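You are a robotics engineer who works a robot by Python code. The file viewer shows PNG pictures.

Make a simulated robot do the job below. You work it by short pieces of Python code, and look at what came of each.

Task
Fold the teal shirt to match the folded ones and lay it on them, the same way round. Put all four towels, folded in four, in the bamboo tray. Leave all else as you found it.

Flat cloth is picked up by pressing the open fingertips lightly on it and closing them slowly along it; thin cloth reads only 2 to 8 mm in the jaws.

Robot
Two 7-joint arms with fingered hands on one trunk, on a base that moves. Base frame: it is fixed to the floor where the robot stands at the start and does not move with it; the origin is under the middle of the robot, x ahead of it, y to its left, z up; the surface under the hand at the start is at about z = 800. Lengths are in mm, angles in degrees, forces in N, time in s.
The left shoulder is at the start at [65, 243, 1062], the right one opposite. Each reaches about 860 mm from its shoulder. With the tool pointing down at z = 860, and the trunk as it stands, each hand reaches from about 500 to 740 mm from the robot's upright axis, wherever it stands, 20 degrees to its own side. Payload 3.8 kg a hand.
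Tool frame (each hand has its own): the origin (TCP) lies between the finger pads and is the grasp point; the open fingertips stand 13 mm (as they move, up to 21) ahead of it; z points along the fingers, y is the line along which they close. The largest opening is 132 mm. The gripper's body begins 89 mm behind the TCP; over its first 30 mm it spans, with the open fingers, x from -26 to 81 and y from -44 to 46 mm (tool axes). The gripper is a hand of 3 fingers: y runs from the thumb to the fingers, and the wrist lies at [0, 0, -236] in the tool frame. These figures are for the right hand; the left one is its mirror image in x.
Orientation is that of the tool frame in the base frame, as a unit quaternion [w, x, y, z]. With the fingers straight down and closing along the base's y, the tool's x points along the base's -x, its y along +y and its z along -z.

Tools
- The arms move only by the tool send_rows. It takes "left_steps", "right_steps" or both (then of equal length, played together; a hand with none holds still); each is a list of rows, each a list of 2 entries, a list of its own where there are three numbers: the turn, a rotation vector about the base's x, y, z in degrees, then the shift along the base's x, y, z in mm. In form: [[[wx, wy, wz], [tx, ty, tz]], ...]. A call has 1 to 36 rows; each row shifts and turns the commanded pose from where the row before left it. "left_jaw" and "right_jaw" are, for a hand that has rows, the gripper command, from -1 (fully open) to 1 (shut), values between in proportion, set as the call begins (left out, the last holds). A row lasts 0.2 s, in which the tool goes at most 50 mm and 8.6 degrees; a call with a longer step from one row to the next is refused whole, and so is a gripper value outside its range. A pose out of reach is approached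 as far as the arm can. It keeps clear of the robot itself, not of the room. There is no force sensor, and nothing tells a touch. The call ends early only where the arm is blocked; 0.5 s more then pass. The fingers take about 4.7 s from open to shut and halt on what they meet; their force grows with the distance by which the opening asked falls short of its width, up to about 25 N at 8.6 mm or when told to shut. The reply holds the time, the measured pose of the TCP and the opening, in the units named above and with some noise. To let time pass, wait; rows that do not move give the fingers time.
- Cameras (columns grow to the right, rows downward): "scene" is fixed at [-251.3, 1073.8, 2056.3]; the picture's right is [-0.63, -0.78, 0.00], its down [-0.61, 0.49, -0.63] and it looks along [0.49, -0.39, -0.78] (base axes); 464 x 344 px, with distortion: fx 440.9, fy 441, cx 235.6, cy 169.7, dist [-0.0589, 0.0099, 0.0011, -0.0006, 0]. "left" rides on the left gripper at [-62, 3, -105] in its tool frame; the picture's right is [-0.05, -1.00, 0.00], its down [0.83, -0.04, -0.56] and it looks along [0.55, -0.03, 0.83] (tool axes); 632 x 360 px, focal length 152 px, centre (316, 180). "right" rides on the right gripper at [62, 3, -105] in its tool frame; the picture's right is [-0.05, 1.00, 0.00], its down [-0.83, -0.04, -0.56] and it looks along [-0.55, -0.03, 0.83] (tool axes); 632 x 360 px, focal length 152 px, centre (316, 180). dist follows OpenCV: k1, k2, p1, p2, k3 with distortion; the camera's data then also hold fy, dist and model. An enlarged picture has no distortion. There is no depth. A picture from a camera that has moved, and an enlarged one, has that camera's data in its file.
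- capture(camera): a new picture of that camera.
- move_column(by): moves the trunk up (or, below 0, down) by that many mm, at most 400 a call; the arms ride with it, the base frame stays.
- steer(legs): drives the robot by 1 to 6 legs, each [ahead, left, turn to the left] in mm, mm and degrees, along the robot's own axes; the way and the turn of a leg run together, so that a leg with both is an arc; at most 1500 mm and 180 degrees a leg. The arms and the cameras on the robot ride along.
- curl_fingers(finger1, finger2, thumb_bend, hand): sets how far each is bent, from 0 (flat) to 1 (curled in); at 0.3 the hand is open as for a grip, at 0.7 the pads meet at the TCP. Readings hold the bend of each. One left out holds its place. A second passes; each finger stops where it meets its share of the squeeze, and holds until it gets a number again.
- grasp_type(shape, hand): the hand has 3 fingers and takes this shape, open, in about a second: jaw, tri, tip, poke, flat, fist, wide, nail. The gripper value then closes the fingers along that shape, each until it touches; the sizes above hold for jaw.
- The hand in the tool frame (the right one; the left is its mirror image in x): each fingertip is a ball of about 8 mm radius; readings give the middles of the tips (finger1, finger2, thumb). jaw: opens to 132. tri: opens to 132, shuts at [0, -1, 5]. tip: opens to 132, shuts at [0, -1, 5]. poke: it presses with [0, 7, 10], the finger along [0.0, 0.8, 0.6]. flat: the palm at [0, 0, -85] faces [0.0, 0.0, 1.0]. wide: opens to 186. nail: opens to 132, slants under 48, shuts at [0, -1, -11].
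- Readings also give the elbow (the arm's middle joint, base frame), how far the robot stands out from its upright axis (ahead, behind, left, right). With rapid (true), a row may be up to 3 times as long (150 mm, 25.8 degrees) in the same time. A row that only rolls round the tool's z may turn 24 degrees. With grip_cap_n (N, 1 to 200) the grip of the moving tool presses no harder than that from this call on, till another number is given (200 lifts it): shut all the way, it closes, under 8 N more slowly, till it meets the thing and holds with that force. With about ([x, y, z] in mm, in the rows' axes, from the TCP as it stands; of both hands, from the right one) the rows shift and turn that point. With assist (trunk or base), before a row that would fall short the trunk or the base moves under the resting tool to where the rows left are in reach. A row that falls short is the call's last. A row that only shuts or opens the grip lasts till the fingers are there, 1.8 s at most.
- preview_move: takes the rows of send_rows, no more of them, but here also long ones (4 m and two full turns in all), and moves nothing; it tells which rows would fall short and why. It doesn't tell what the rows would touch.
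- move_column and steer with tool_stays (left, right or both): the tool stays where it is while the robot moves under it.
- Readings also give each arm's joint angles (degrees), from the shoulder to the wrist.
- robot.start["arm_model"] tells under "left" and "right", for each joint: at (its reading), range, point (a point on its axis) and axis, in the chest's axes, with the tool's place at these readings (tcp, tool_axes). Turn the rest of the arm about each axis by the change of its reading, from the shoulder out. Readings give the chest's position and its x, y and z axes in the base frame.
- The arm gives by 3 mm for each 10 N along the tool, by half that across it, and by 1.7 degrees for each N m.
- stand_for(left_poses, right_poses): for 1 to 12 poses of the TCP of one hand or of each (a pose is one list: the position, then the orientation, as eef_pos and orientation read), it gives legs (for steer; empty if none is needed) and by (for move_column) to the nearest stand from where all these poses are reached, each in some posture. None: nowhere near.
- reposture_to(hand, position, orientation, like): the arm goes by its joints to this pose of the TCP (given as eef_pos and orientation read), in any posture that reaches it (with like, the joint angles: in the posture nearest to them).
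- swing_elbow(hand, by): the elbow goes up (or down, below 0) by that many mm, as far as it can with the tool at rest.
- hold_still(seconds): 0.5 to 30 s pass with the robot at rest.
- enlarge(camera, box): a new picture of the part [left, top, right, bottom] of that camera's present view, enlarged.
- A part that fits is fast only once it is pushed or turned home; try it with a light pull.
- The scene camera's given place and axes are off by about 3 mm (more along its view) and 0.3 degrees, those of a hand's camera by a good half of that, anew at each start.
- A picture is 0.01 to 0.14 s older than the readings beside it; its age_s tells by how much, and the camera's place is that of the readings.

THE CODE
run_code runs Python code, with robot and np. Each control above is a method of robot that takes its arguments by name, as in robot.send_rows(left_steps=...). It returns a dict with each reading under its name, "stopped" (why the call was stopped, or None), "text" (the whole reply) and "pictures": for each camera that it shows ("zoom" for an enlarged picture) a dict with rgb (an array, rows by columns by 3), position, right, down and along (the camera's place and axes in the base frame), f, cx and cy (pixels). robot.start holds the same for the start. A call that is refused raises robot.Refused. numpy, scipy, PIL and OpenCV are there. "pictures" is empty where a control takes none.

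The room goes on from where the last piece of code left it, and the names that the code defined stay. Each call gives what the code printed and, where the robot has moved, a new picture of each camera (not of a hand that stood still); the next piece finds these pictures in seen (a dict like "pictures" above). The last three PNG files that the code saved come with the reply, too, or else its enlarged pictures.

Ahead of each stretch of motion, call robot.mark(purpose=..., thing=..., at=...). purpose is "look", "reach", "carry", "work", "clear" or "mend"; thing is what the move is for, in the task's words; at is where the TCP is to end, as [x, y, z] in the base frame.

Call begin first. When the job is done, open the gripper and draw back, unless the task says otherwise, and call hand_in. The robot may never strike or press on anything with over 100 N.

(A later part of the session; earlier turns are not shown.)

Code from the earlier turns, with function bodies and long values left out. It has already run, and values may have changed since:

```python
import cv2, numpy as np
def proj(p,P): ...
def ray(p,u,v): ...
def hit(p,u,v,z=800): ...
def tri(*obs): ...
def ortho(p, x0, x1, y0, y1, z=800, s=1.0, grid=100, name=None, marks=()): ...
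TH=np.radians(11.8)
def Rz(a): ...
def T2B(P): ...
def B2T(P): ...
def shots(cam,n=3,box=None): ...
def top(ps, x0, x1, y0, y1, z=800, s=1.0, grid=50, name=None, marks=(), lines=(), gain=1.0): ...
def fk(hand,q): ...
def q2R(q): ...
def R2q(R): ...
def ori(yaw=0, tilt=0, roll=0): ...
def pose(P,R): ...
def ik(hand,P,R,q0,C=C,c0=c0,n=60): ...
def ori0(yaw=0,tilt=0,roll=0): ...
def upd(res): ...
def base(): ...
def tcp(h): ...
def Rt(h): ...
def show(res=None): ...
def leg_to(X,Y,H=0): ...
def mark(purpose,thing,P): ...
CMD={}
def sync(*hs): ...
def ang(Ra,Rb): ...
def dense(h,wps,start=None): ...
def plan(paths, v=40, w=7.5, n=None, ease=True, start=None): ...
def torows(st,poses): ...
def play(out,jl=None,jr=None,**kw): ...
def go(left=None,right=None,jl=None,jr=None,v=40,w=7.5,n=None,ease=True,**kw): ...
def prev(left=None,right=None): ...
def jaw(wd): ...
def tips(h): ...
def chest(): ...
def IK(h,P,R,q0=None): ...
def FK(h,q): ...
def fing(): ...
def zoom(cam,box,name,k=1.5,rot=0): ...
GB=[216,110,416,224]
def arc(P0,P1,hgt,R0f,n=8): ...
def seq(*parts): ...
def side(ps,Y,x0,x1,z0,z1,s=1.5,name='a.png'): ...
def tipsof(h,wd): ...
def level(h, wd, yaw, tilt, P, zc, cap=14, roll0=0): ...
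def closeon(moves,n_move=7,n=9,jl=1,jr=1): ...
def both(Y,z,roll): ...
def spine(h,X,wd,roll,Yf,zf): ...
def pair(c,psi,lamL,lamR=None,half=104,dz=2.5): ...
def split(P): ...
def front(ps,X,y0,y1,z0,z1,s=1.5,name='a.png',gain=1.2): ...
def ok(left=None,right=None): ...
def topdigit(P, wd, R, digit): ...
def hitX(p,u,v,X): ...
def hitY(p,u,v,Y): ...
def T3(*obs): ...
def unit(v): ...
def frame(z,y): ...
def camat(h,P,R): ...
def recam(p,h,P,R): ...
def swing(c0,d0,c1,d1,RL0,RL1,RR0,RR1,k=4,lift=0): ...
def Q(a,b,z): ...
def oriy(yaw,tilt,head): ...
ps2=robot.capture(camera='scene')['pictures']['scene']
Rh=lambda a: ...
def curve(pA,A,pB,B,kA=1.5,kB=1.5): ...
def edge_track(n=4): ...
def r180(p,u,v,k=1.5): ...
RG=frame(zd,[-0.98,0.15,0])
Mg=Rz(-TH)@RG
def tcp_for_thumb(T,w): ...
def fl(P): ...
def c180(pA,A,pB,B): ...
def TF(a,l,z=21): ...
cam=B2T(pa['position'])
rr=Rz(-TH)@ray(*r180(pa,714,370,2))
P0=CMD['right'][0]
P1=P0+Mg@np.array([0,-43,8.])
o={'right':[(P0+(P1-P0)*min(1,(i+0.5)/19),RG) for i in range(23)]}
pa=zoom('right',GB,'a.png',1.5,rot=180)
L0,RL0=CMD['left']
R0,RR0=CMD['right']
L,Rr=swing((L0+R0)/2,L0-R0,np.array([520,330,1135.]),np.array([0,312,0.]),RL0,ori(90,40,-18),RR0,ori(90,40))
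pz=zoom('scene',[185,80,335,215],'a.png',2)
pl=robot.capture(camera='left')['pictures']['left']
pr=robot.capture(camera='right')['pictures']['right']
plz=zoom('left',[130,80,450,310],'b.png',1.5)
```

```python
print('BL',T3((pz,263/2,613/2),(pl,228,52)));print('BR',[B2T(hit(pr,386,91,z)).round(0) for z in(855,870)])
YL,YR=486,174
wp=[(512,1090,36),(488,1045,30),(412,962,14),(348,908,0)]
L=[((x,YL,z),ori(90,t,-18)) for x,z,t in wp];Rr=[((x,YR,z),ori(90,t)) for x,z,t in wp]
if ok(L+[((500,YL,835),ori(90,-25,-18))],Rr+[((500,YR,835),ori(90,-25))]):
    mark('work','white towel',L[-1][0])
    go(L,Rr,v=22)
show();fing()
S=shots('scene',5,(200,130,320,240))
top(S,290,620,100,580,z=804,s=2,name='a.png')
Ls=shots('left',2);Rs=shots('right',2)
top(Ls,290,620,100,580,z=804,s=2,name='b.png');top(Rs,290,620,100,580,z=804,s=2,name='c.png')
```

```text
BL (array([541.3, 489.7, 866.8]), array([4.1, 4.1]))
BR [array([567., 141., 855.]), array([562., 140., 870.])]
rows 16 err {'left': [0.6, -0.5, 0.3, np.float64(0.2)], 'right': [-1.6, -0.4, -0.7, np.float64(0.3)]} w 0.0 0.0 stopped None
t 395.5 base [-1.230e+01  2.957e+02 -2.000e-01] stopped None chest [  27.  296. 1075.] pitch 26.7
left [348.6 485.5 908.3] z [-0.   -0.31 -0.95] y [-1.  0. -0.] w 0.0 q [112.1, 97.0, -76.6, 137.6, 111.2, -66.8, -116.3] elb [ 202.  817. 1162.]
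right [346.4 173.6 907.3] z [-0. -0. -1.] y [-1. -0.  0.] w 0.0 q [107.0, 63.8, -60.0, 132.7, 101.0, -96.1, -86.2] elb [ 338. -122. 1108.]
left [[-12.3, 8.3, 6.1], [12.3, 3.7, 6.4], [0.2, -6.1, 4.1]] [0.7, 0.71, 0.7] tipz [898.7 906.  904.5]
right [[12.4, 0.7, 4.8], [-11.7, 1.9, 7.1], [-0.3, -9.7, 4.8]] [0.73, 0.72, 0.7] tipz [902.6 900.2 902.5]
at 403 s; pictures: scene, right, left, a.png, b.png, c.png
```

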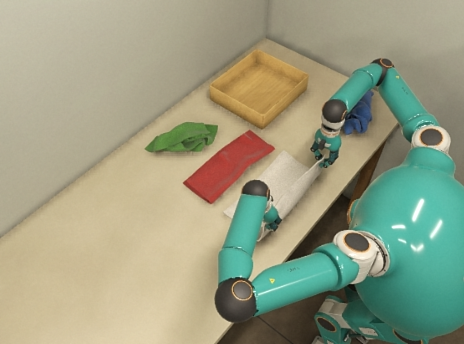

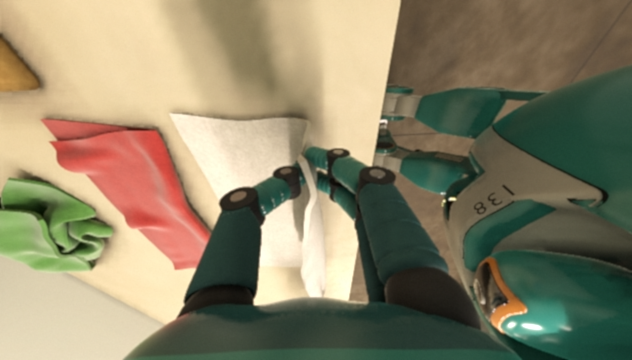

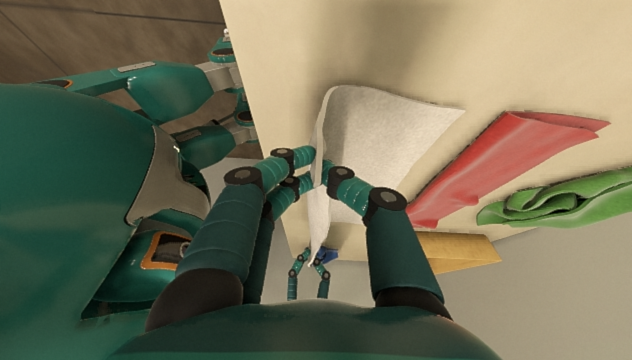

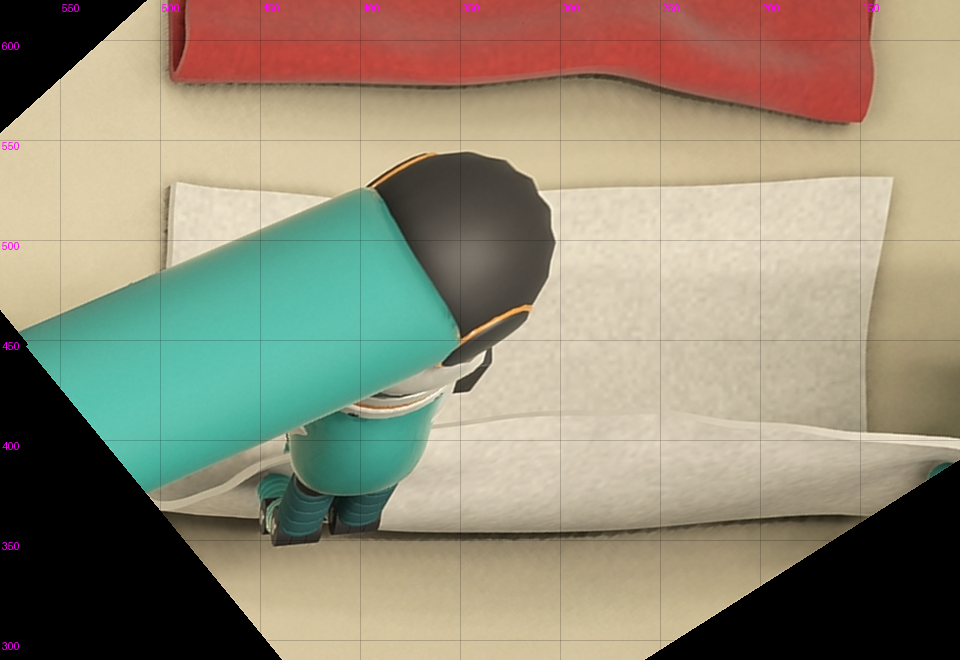

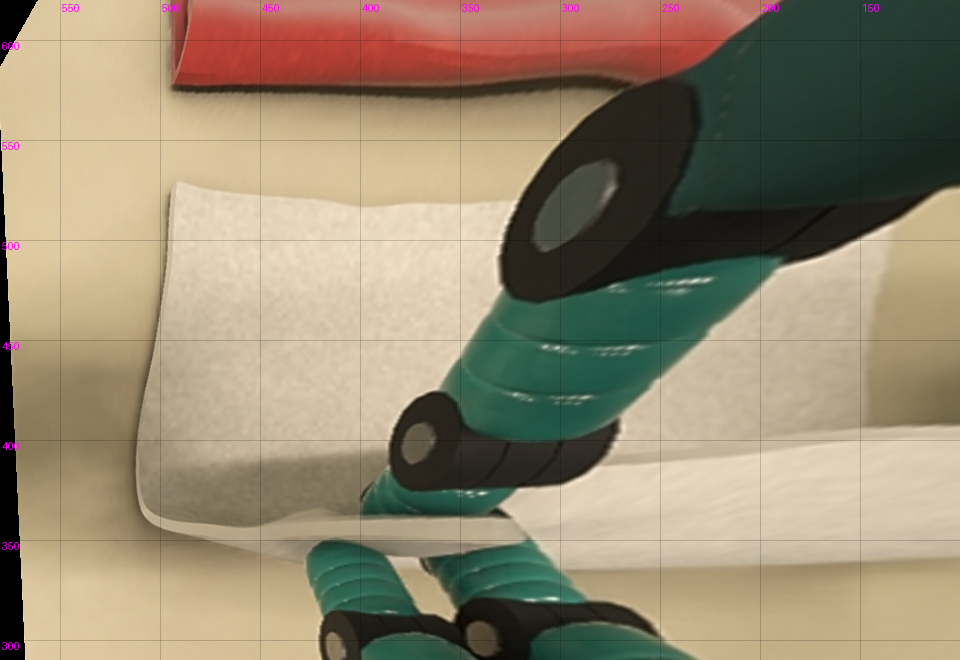

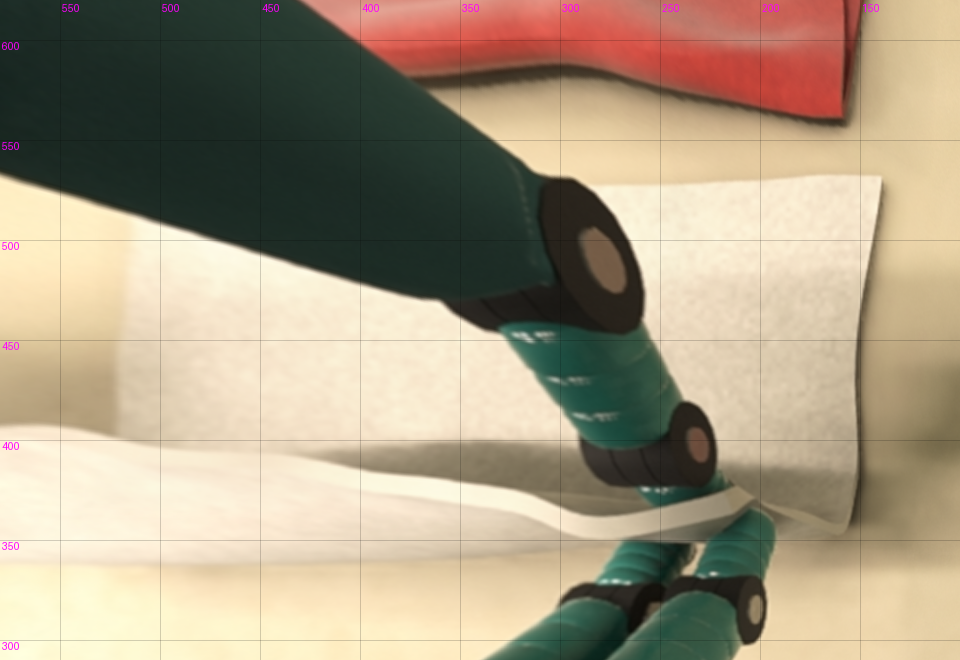

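```python
L=[((395,480,896),ori(90,-10,-18)),((450,474,868),ori(90,-19,-16)),((498,471,835),ori(90,-26,-14))]
Rr=[((396,168,896),ori(90,-10)),((451,161,868),ori(90,-19)),((500,158,836),ori(90,-26))]
if ok(L,Rr):
    mark('work','white towel',L[-1][0])
    go(L,Rr,v=22)
show();fing()
S=shots('scene',5,(200,120,320,240))
top(S,330,620,100,560,z=806,s=2,name='a.png')
pl=zoom('left',[200,40,460,230],'b.png',1.5);pr=zoom('right',[170,40,430,230],'c.png',1.5)
```

```text
rows 10 err {'left': [0.2, -0.1, 0.1, np.float64(0.1)], 'right': [-1.5, -0.3, -0.5, np.float64(0.2)]} w 0.0 0.0 stopped None
t 410.0 base [-1.230e+01  2.957e+02 -2.000e-01] stopped None chest [  27.  296. 1075.] pitch 26.7
left [498.2 470.9 835.1] z [-0.44 -0.22 -0.87] y [-0.9   0.1   0.42] w 0.0 q [108.3, 58.6, -84.2, 74.8, 122.8, -91.9, -145.3] elb [ 357.  688. 1092.]
right [498.5 157.7 835.5] z [-0.44 -0.   -0.9 ] y [-0.9  -0.    0.44] w 0.0 q [105.5, 46.4, -72.4, 71.0, 107.3, -104.8, -130.6] elb [ 379.  -42. 1062.]
left [[-11.8, 7.6, 7.0], [12.3, 3.7, 6.4], [0.2, -6.1, 4.1]] [0.7, 0.71, 0.7] tipz [829.4 834.1 829. ]
right [[12.4, 0.7, 4.8], [-11.7, 1.9, 7.1], [-0.3, -9.7, 4.8]] [0.73, 0.72, 0.7] tipz [831.5 829.9 826.9]
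at 410 s; pictures: scene, right, left, a.png, b.png, c.png
```

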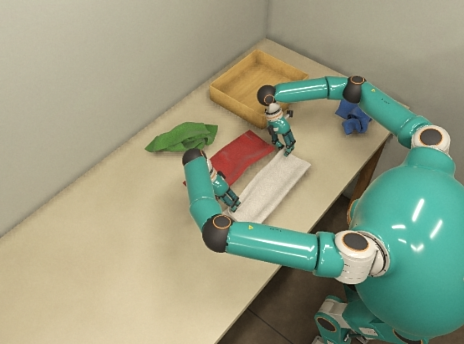

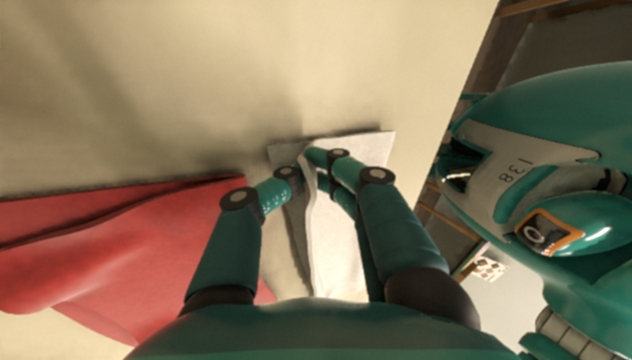

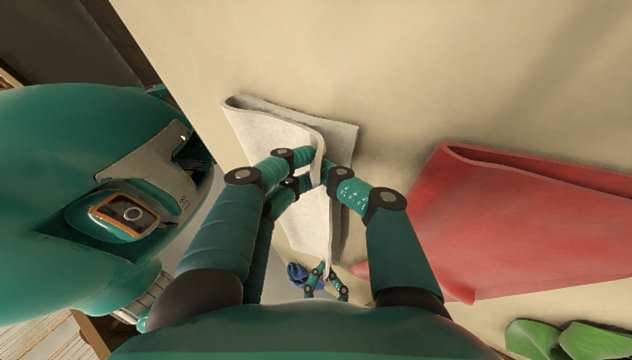

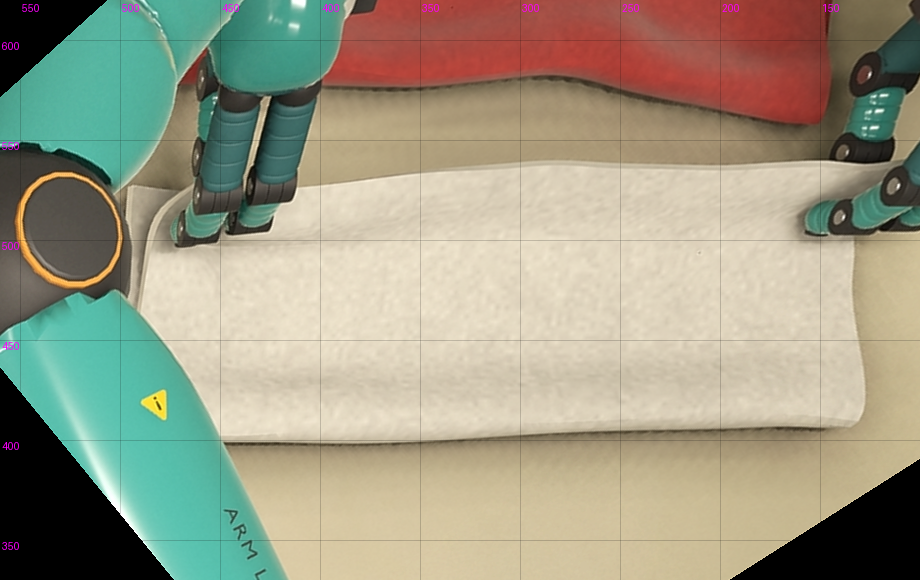

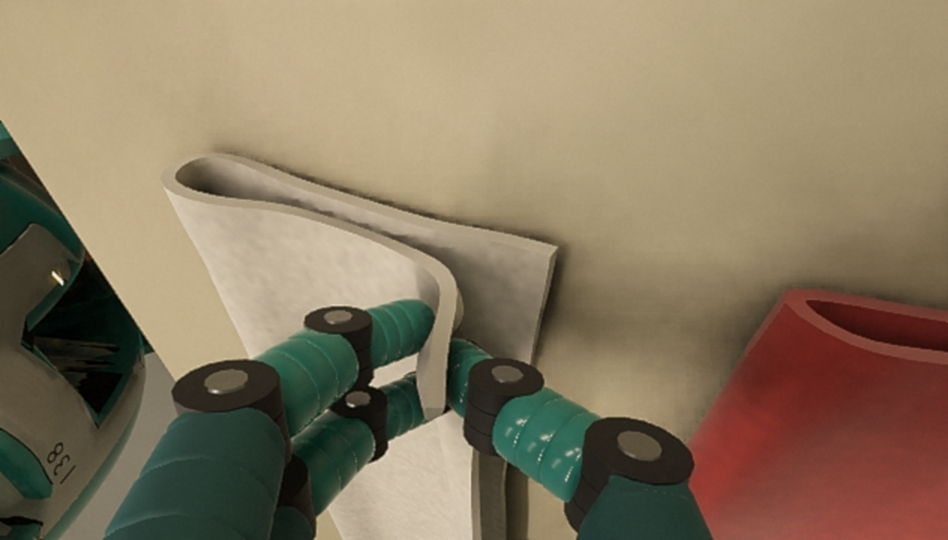

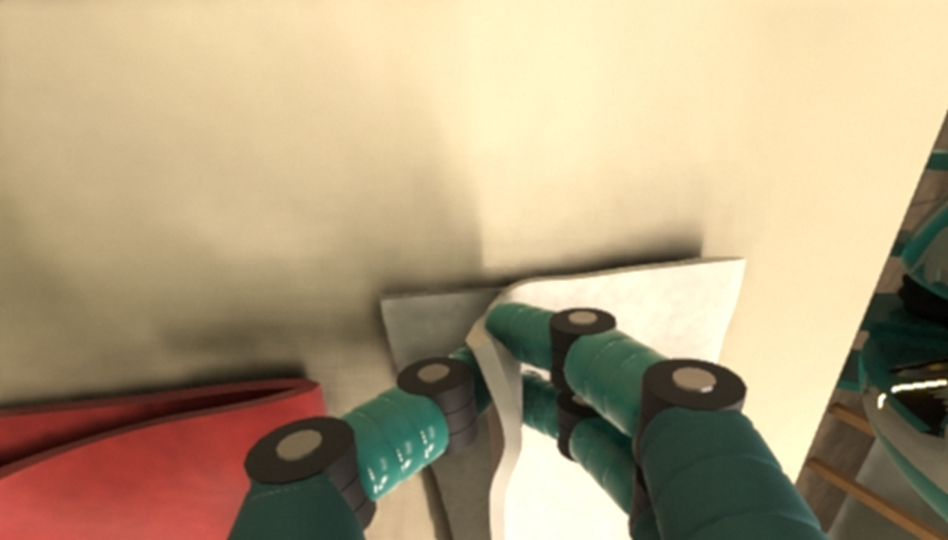

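```python
p1={'left':[((517,471,836),ori(90,-14,-10))],'right':[((519,158,837),ori(90,-14))]}
p2={'left':[((535,470,862),ori(80,-4,-4)),((505,465,890),ori(40,0)),((465,459,870),ori(0,0))],'right':[((537,160,863),ori(80,-4)),((507,166,890),ori(40,0)),((467,172,870),ori(0,0))]}
if ok(p1['left']+p2['left'],p1['right']+p2['right']):
    mark('reach','white towel, both ends',p2['left'][-1][0])
    play(seq((p1,dict(n=6,ease=False)),(p2,dict(v=25))),jl=jaw(38),jr=jaw(38))
show()
S=shots('scene',5,(200,120,320,240))
top(S,330,620,100,560,z=808,s=2,name='a.png')
Ls=shots('left',2);Rs=shots('right',2)
top(Ls,370,570,380,560,z=808,s=4,name='b.png',grid=25);top(Rs,370,570,80,260,z=808,s=4,name='c.png',grid=25)
```

```text
left hand would fall short: row 4 (row 4: joint 7 at its end (1 is at the shoulder); short by 38.0 mm and 34.0 degrees; another posture of the arm reaches the last pose; with assist the robot looks for a place from which the rows are in reach)
left fingertips at the last pose, as now bent (base frame): [[372.0, 555.0, 863.0], [349.0, 546.0, 864.0], [363.0, 538.0, 866.0]]
right fingertips at the last pose, as now bent (base frame): [[409.0, 260.0, 865.0], [432.0, 267.0, 864.0], [423.0, 254.0, 866.0]]
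t 410.0 base [-1.230e+01  2.957e+02 -2.000e-01] stopped None chest [  27.  296. 1075.] pitch 26.7
left [498.2 470.9 835.1] z [-0.44 -0.22 -0.87] y [-0.9   0.1   0.42] w 0.0 q [108.3, 58.6, -84.2, 74.8, 122.8, -91.9, -145.3] elb [ 357.  688. 1092.]
right [498.5 157.7 835.5] z [-0.44 -0.   -0.9 ] y [-0.9  -0.    0.44] w 0.0 q [105.5, 46.4, -72.4, 71.0, 107.3, -104.8, -130.6] elb [ 379.  -42. 1062.]
at 410 s; pictures: scene, a.png, b.png, c.png
```

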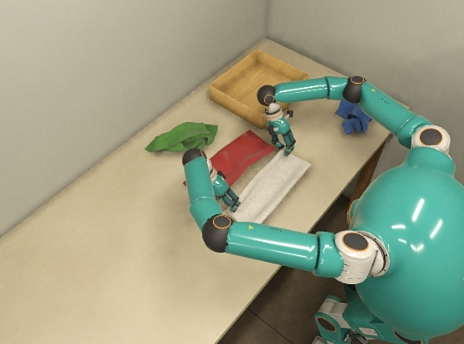

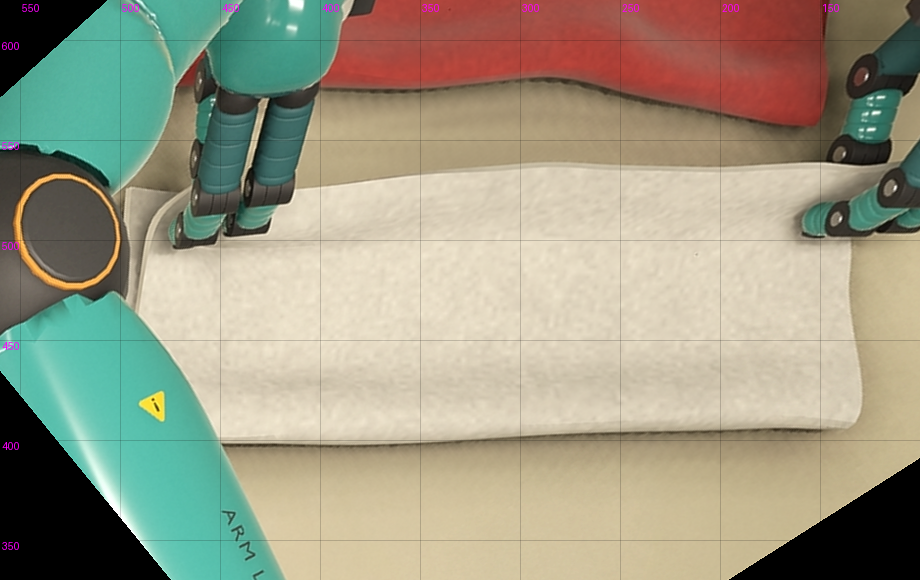

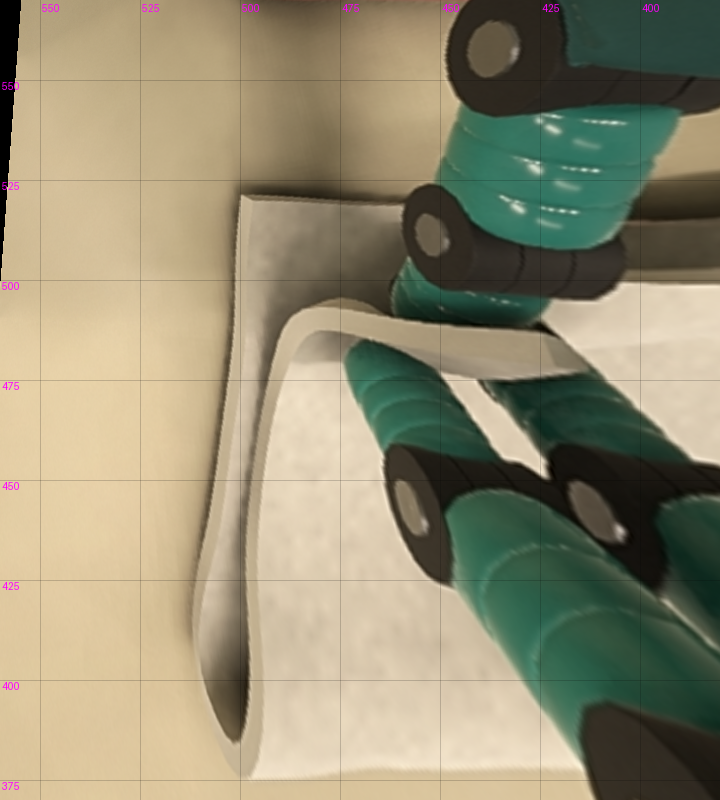

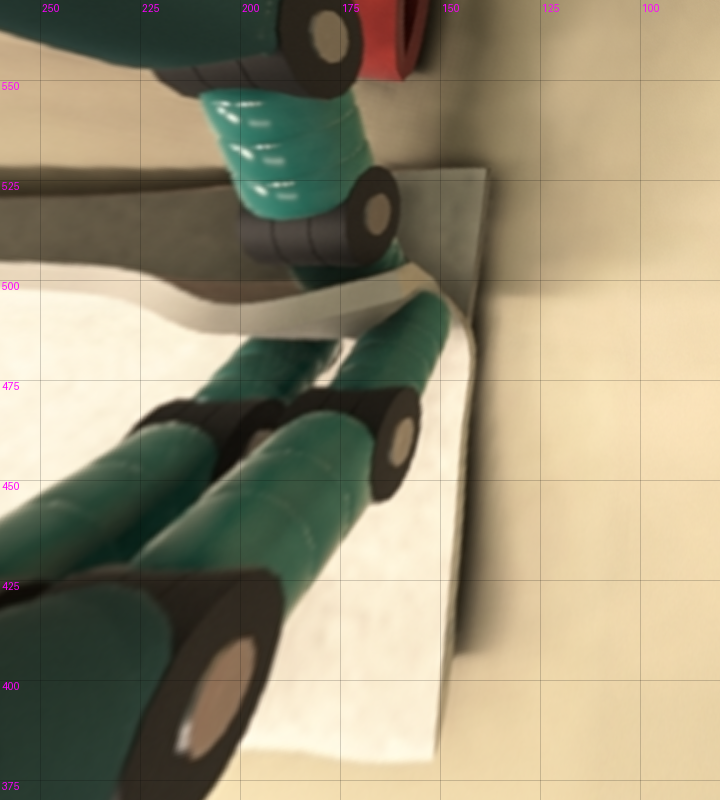

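```python
p2={'left':[((535,470,862),ori(100,-4,-4)),((505,465,890),ori(140,0)),((463,463,870),ori(180,0))],'right':[((537,160,863),ori(80,-4)),((507,166,890),ori(40,0)),((467,172,870),ori(0,0))]}
sh=base()-np.array([150,120,0]);sh[2]=0
TL=[(np.array([786,40,960])+sh,ori(180,14,-15)),(np.array([786,-29,826])+sh,ori(180,14,-18)),(np.array([786,0,840])+sh,ori(180,14,-10))]
TR=[(np.array([786,-200,960])+sh,ori(0,14,5)),(np.array([786,-175,925])+sh,ori(0,14,10)),(np.array([786,-175,925])+sh,ori(0,14,10))]
print(ok(p1['left']+p2['left']+TL,p1['right']+p2['right']+TR))
if ok(p1['left']+p2['left'],p1['right']+p2['right']):
    mark('reach','white towel, both ends',p2['left'][-1][0])
    play(seq((p1,dict(n=6,ease=False)),(p2,dict(v=25))),jl=jaw(38),jr=jaw(38))
show()
S=shots('scene',5,(200,120,320,240))
top(S,330,620,100,560,z=808,s=2,name='a.png')
Ls=shots('left',2);Rs=shots('right',2)
top(Ls,370,570,380,560,z=808,s=4,name='b.png',grid=25);top(Rs,370,570,80,260,z=808,s=4,name='c.png',grid=25)
```

```text
True
rows 21 err {'left': [0.5, -0.4, 0.5, np.float64(0.2)], 'right': [-1.6, -0.6, -0.2, np.float64(0.3)]} w 39.4 39.4 stopped None
t 414.7 base [-1.230e+01  2.957e+02 -2.000e-01] stopped None chest [  27.  296. 1076.] pitch 26.6
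left [463.5 462.6 870.5] z [ 0. -0. -1.] y [-0. -1.  0.] w 39.4 q [124.9, 69.5, -94.8, 112.4, 101.9, -75.8, -23.1] elb [ 323.  718. 1173.]
right [465.4 171.4 869.8] z [-0.  0. -1.] y [-0.  1.  0.] w 39.4 q [109.2, 60.7, -72.2, 109.0, 94.7, -89.1, -17.2] elb [ 349. -106. 1107.]
at 415 s; pictures: scene, right, left, a.png, b.png, c.png
```

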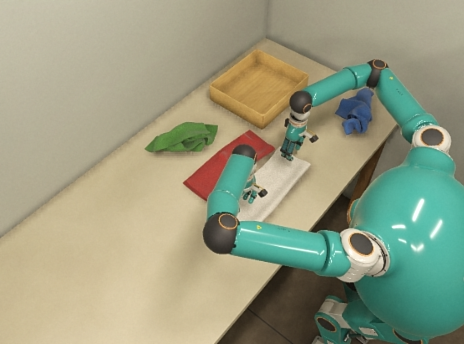

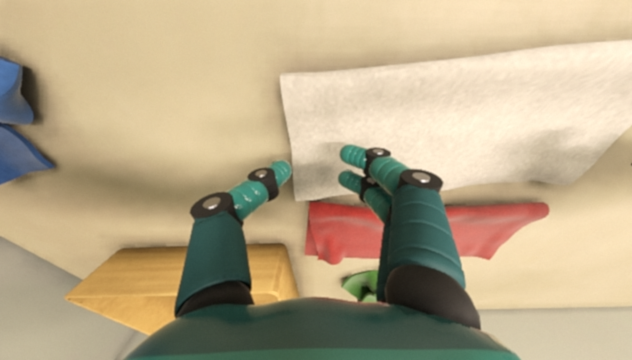

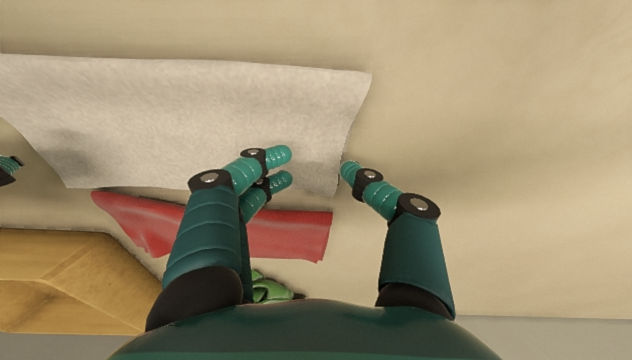

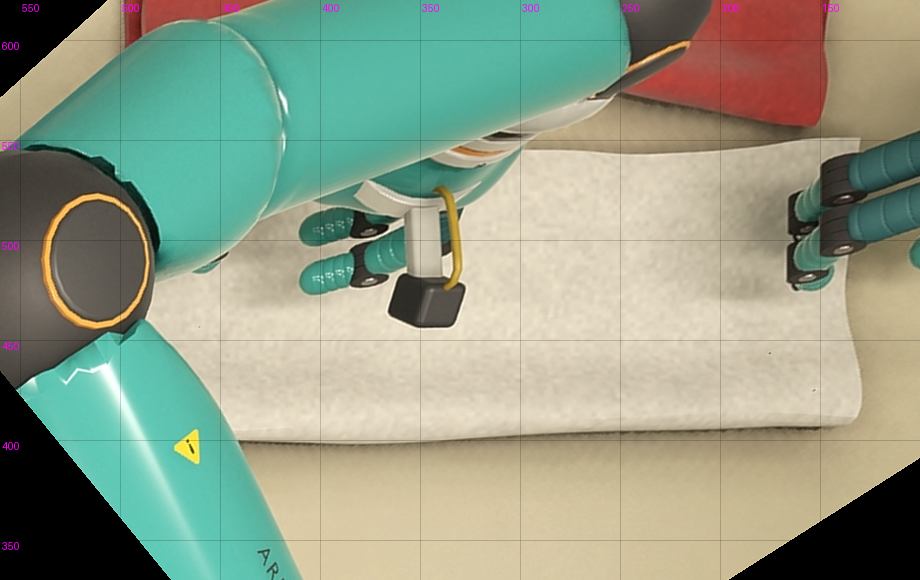

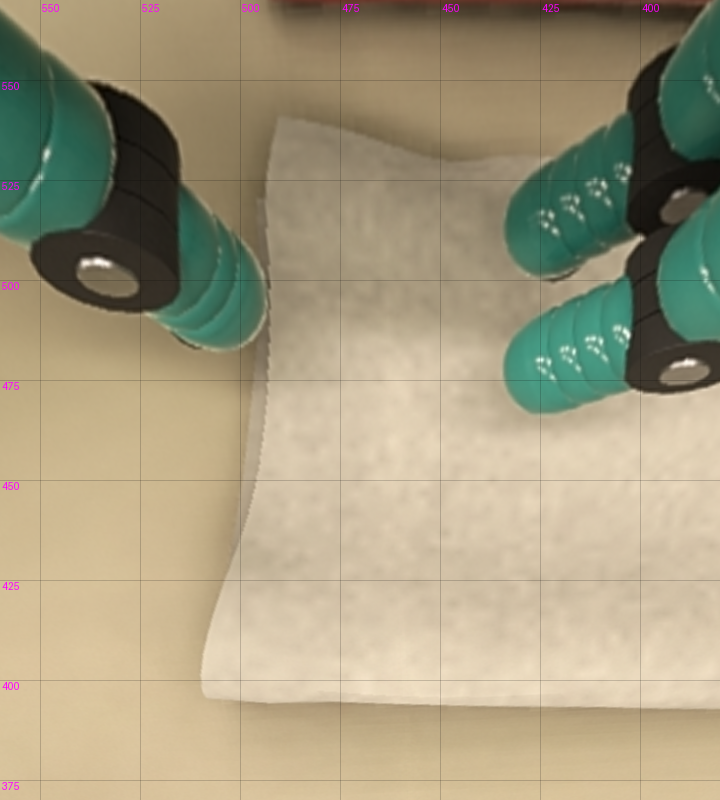

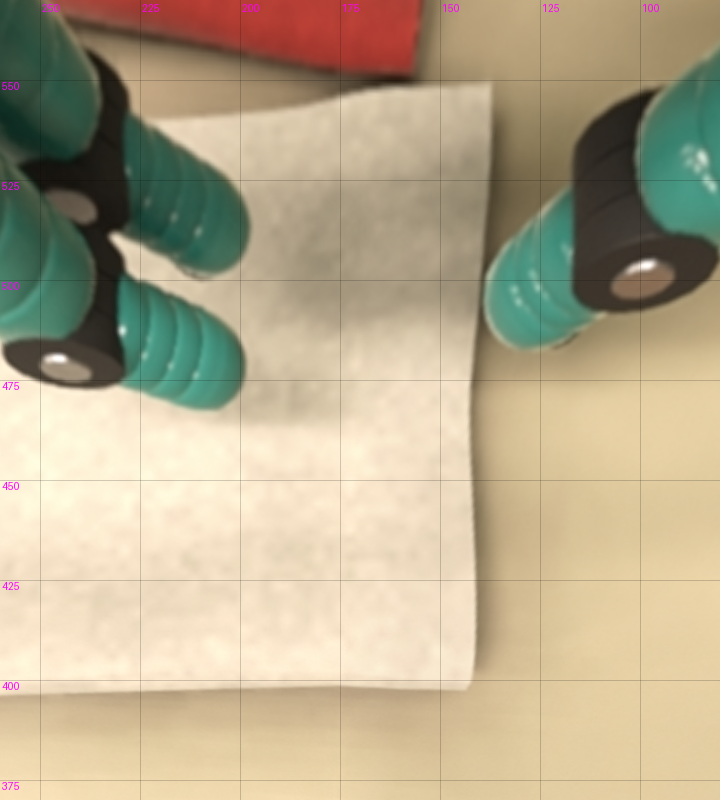

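```python
RLp=ori(180,0);RRp=ori(0,0)
mark('reach','white towel, both ends',(466,459,818))
go(left=[((466,459,835),RLp),((466,459,818),RLp)],right=[((471,177,837),RRp),((471,177,821),RRp)],v=16)
fing()
pl=zoom('left',GB,'b.png',1.5,rot=180);pr=zoom('right',GB,'c.png',1.5,rot=180)
```

```text
rows 6 err {'left': [0.3, -1.0, 1.5, np.float64(0.5)], 'right': [-1.1, -0.5, 1.8, np.float64(0.3)]} w 39.4 39.1 stopped None
left [[-12.1, 27.0, 5.4], [12.1, 26.5, 5.4], [0.2, -28.1, 3.7]] [0.58, 0.59, 0.58] tipz [814.1 814.2 815.7]
right [[11.9, 26.3, 4.4], [-12.2, 26.3, 5.5], [0.1, -28.7, 4.1]] [0.58, 0.59, 0.58] tipz [818.5 817.5 818.5]
at 416 s; pictures: scene, right, left, b.png, c.png
```

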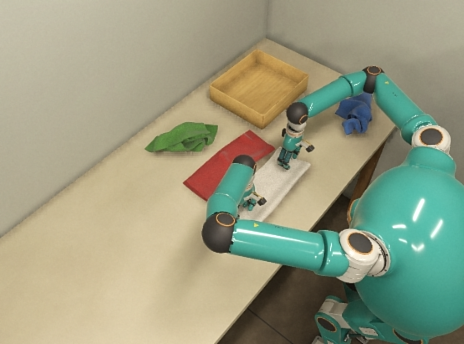

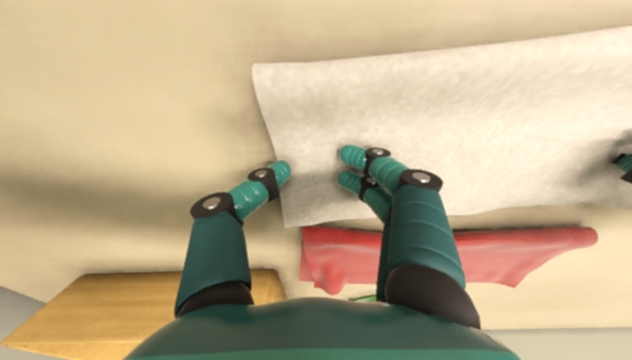

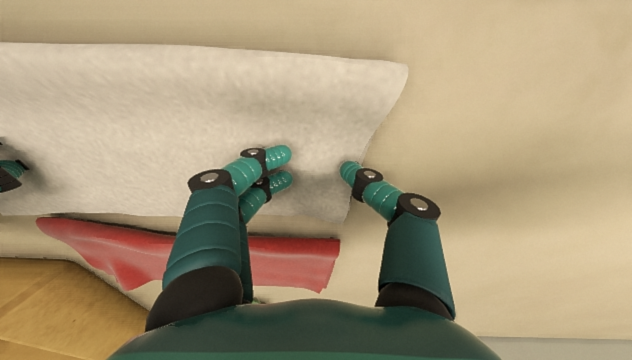

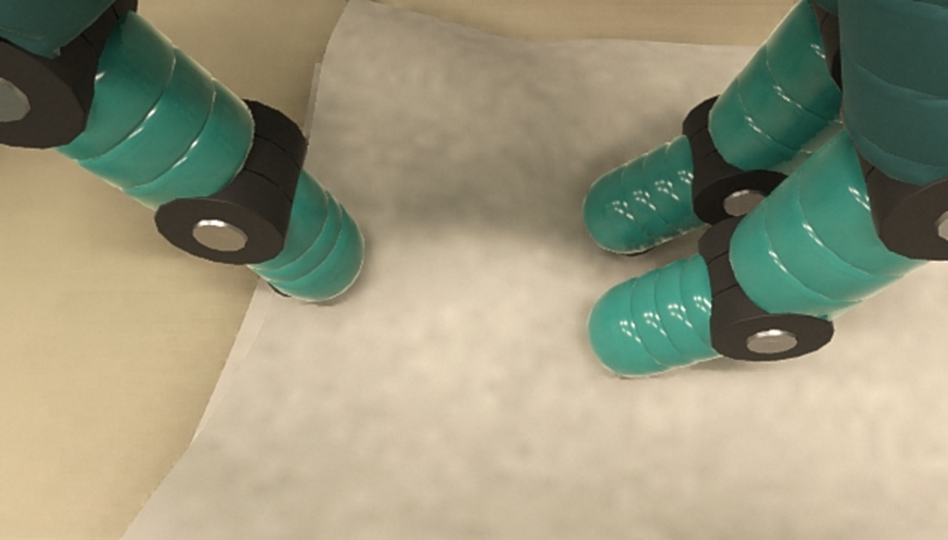

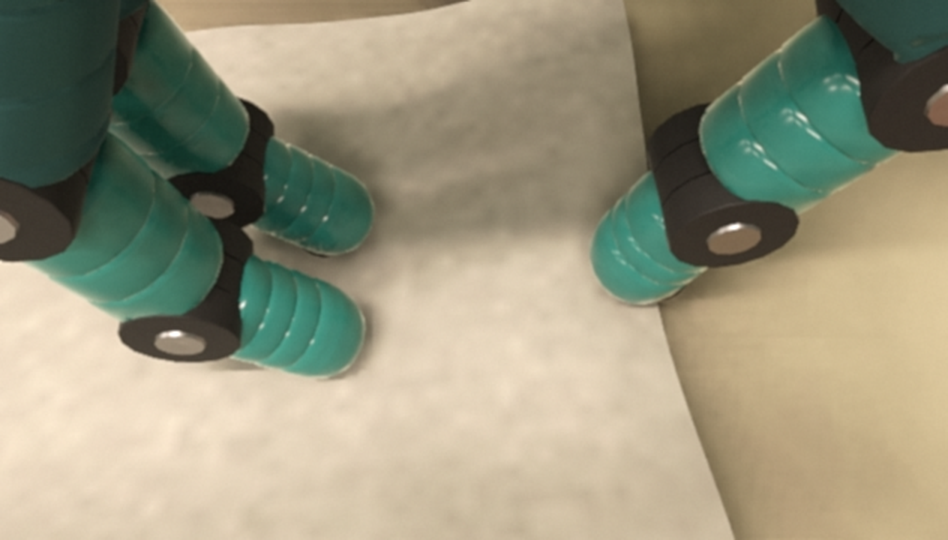

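```python
RLp=ori(180,0,-2);RRp=ori(0,0,1)
closeon({'left':((466,441,816.5),RLp),'right':((471,195,820),RRp)},n_move=7,n=10)
fing()
go(left=[((466,439,852),RLp)],right=[((471,197,855),RRp)],v=14)
fing()
pl=zoom('left',[166,40,466,240],'b.png',1.5,rot=180);pr=zoom('right',[166,40,466,240],'c.png',1.5,rot=180)
pz=zoom('scene',[215,135,325,230],'a.png',2)
```

```text
rows 10 err {'left': [0.2, -2.2, 3.6, np.float64(0.6)], 'right': [-1.1, 0.9, 3.3, np.float64(0.4)]} w 4.0 4.0 stopped None
left [[-12.2, 8.5, 6.0], [11.4, 6.4, 6.1], [0.1, -15.2, 3.5]] [0.69, 0.71, 0.66] tipz [814.4 814.3 816. ]
right [[12.0, 7.8, 4.9], [-12.6, 6.4, 4.5], [-0.2, -14.4, 3.8]] [0.7, 0.71, 0.66] tipz [818.6 819.  819.2]
rows 5 err {'left': [-0.2, -1.2, 0.7, np.float64(0.3)], 'right': [-1.0, -0.6, 0.0, np.float64(0.2)]} w 3.1 4.0 stopped None
left [[-12.2, 8.5, 6.0], [12.6, 4.5, 5.8], [-0.2, -11.8, 3.7]] [0.7, 0.71, 0.67] tipz [847.  847.1 848.5]
right [[11.3, 6.2, 5.3], [-12.6, 6.4, 4.5], [-0.2, -14.4, 3.8]] [0.71, 0.71, 0.66] tipz [849.8 850.6 850.9]
at 421 s; pictures: scene, right, left, b.png, c.png, a.png
```

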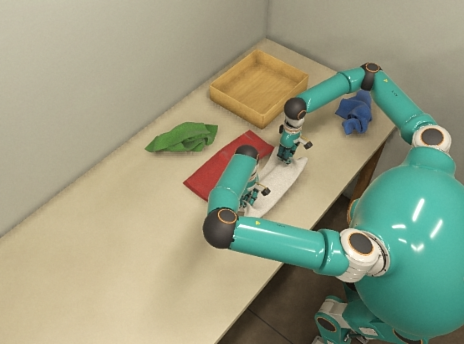

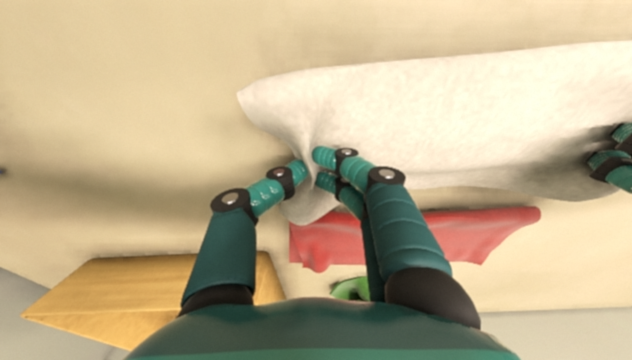

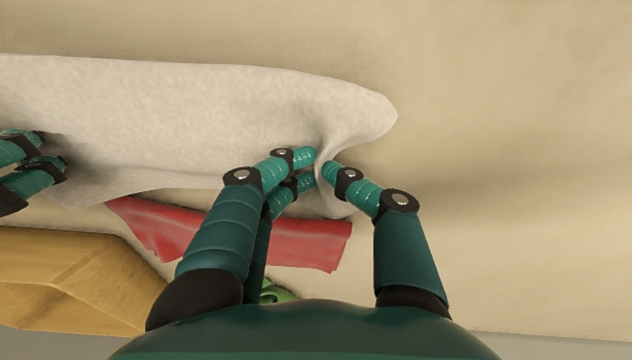

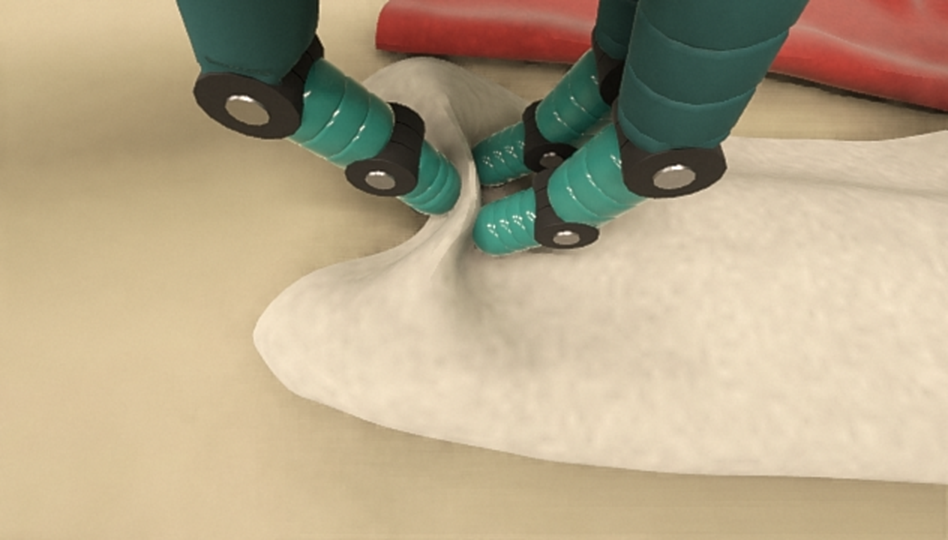

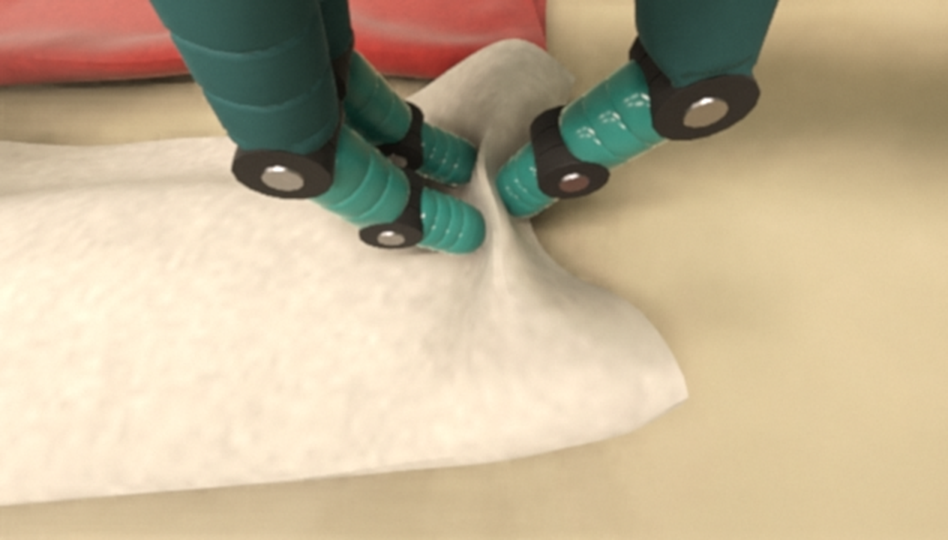

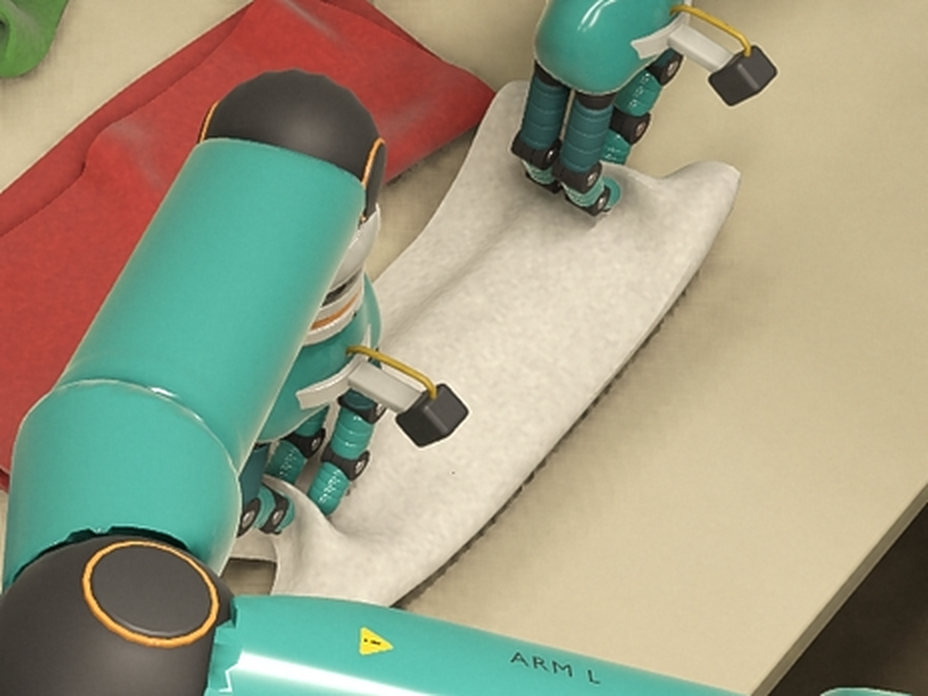

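```python
u=proj(ps2,T2B(np.array([466,470,825.])));print(u)
pz=zoom('scene',[u[0]-26,u[1]-20,u[0]+26,u[1]+19],'a.png',2)
print(B2T(hit(pz,232,172,806)))
pl=zoom('left',[280,110,420,230],'b.png',1.5,rot=180)
pr=zoom('right',[500,20,632,220],'c.png',1.5,rot=180)
```

```text
[241.36437318 214.04083256]
[476.30711366 458.58327106 806.        ]
at 421 s; pictures: a.png, b.png, c.png
```

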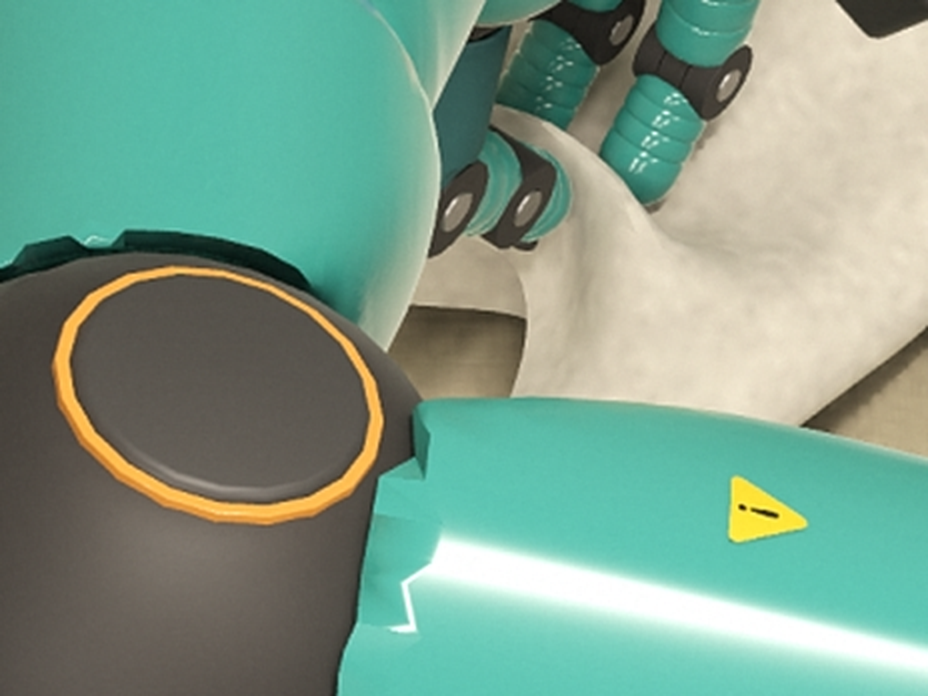

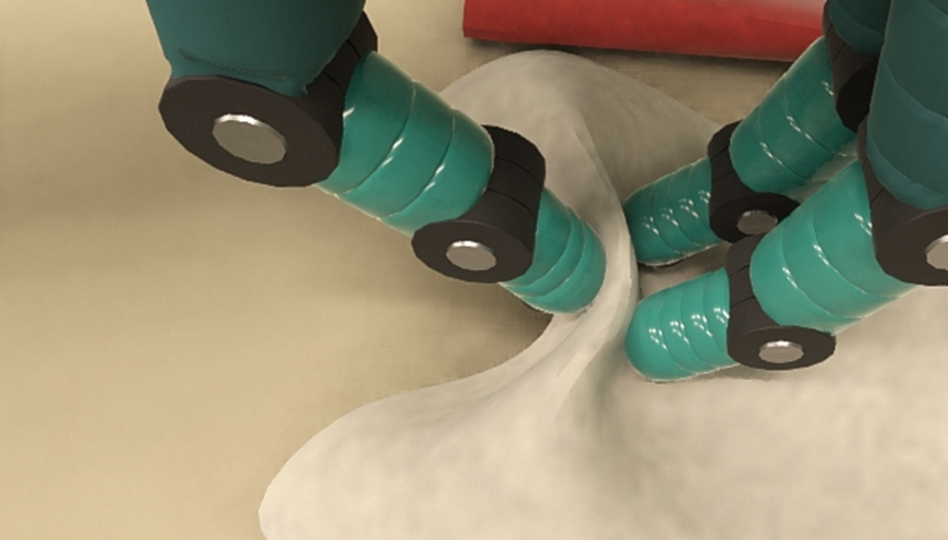

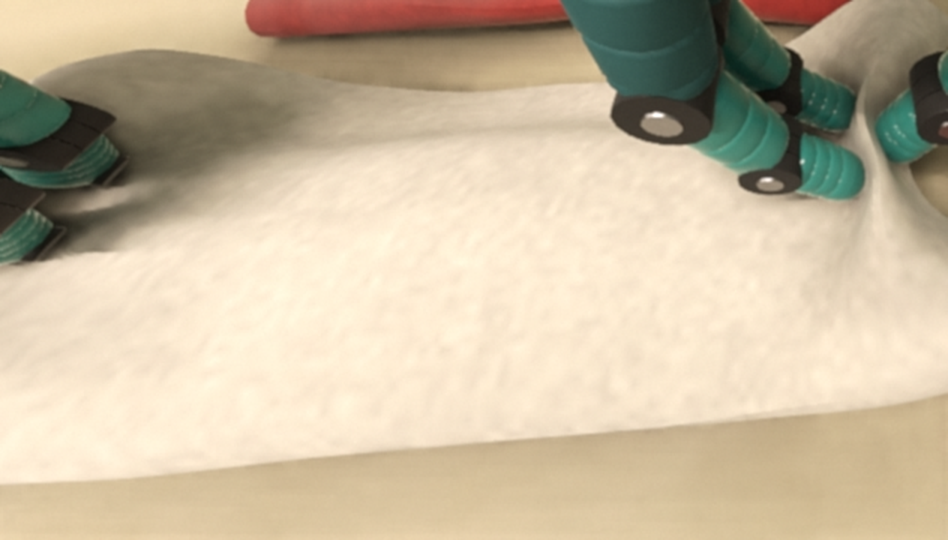

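```python
mark('carry','white towel',(786,-29,826))
go(left=[((470,439,915),ori(180,5,-5))],right=[((473,198,915),ori(0,5,2))],v=20)
fing()
pz=zoom('scene',[205,120,325,230],'a.png',2)
pl=zoom('left',[100,20,480,250],'b.png',1.5,rot=180);pr=zoom('right',[200,20,632,250],'c.png',1.5,rot=180)
```

```text
rows 6 err {'left': [-0.4, -0.7, 0.5, np.float64(0.3)], 'right': [-1.3, -0.5, 0.3, np.float64(0.5)]} w 3.1 4.0 stopped None
left [[-12.2, 8.5, 6.0], [12.6, 4.5, 5.8], [-0.2, -11.8, 3.7]] [0.7, 0.71, 0.67] tipz [909.3 911.2 910.8]
right [[11.6, 4.7, 4.9], [-12.6, 6.4, 4.5], [-0.2, -14.4, 3.8]] [0.71, 0.71, 0.66] tipz [909.6 912.1 911. ]
at 423 s; pictures: scene, right, left, a.png, b.png, c.png
```

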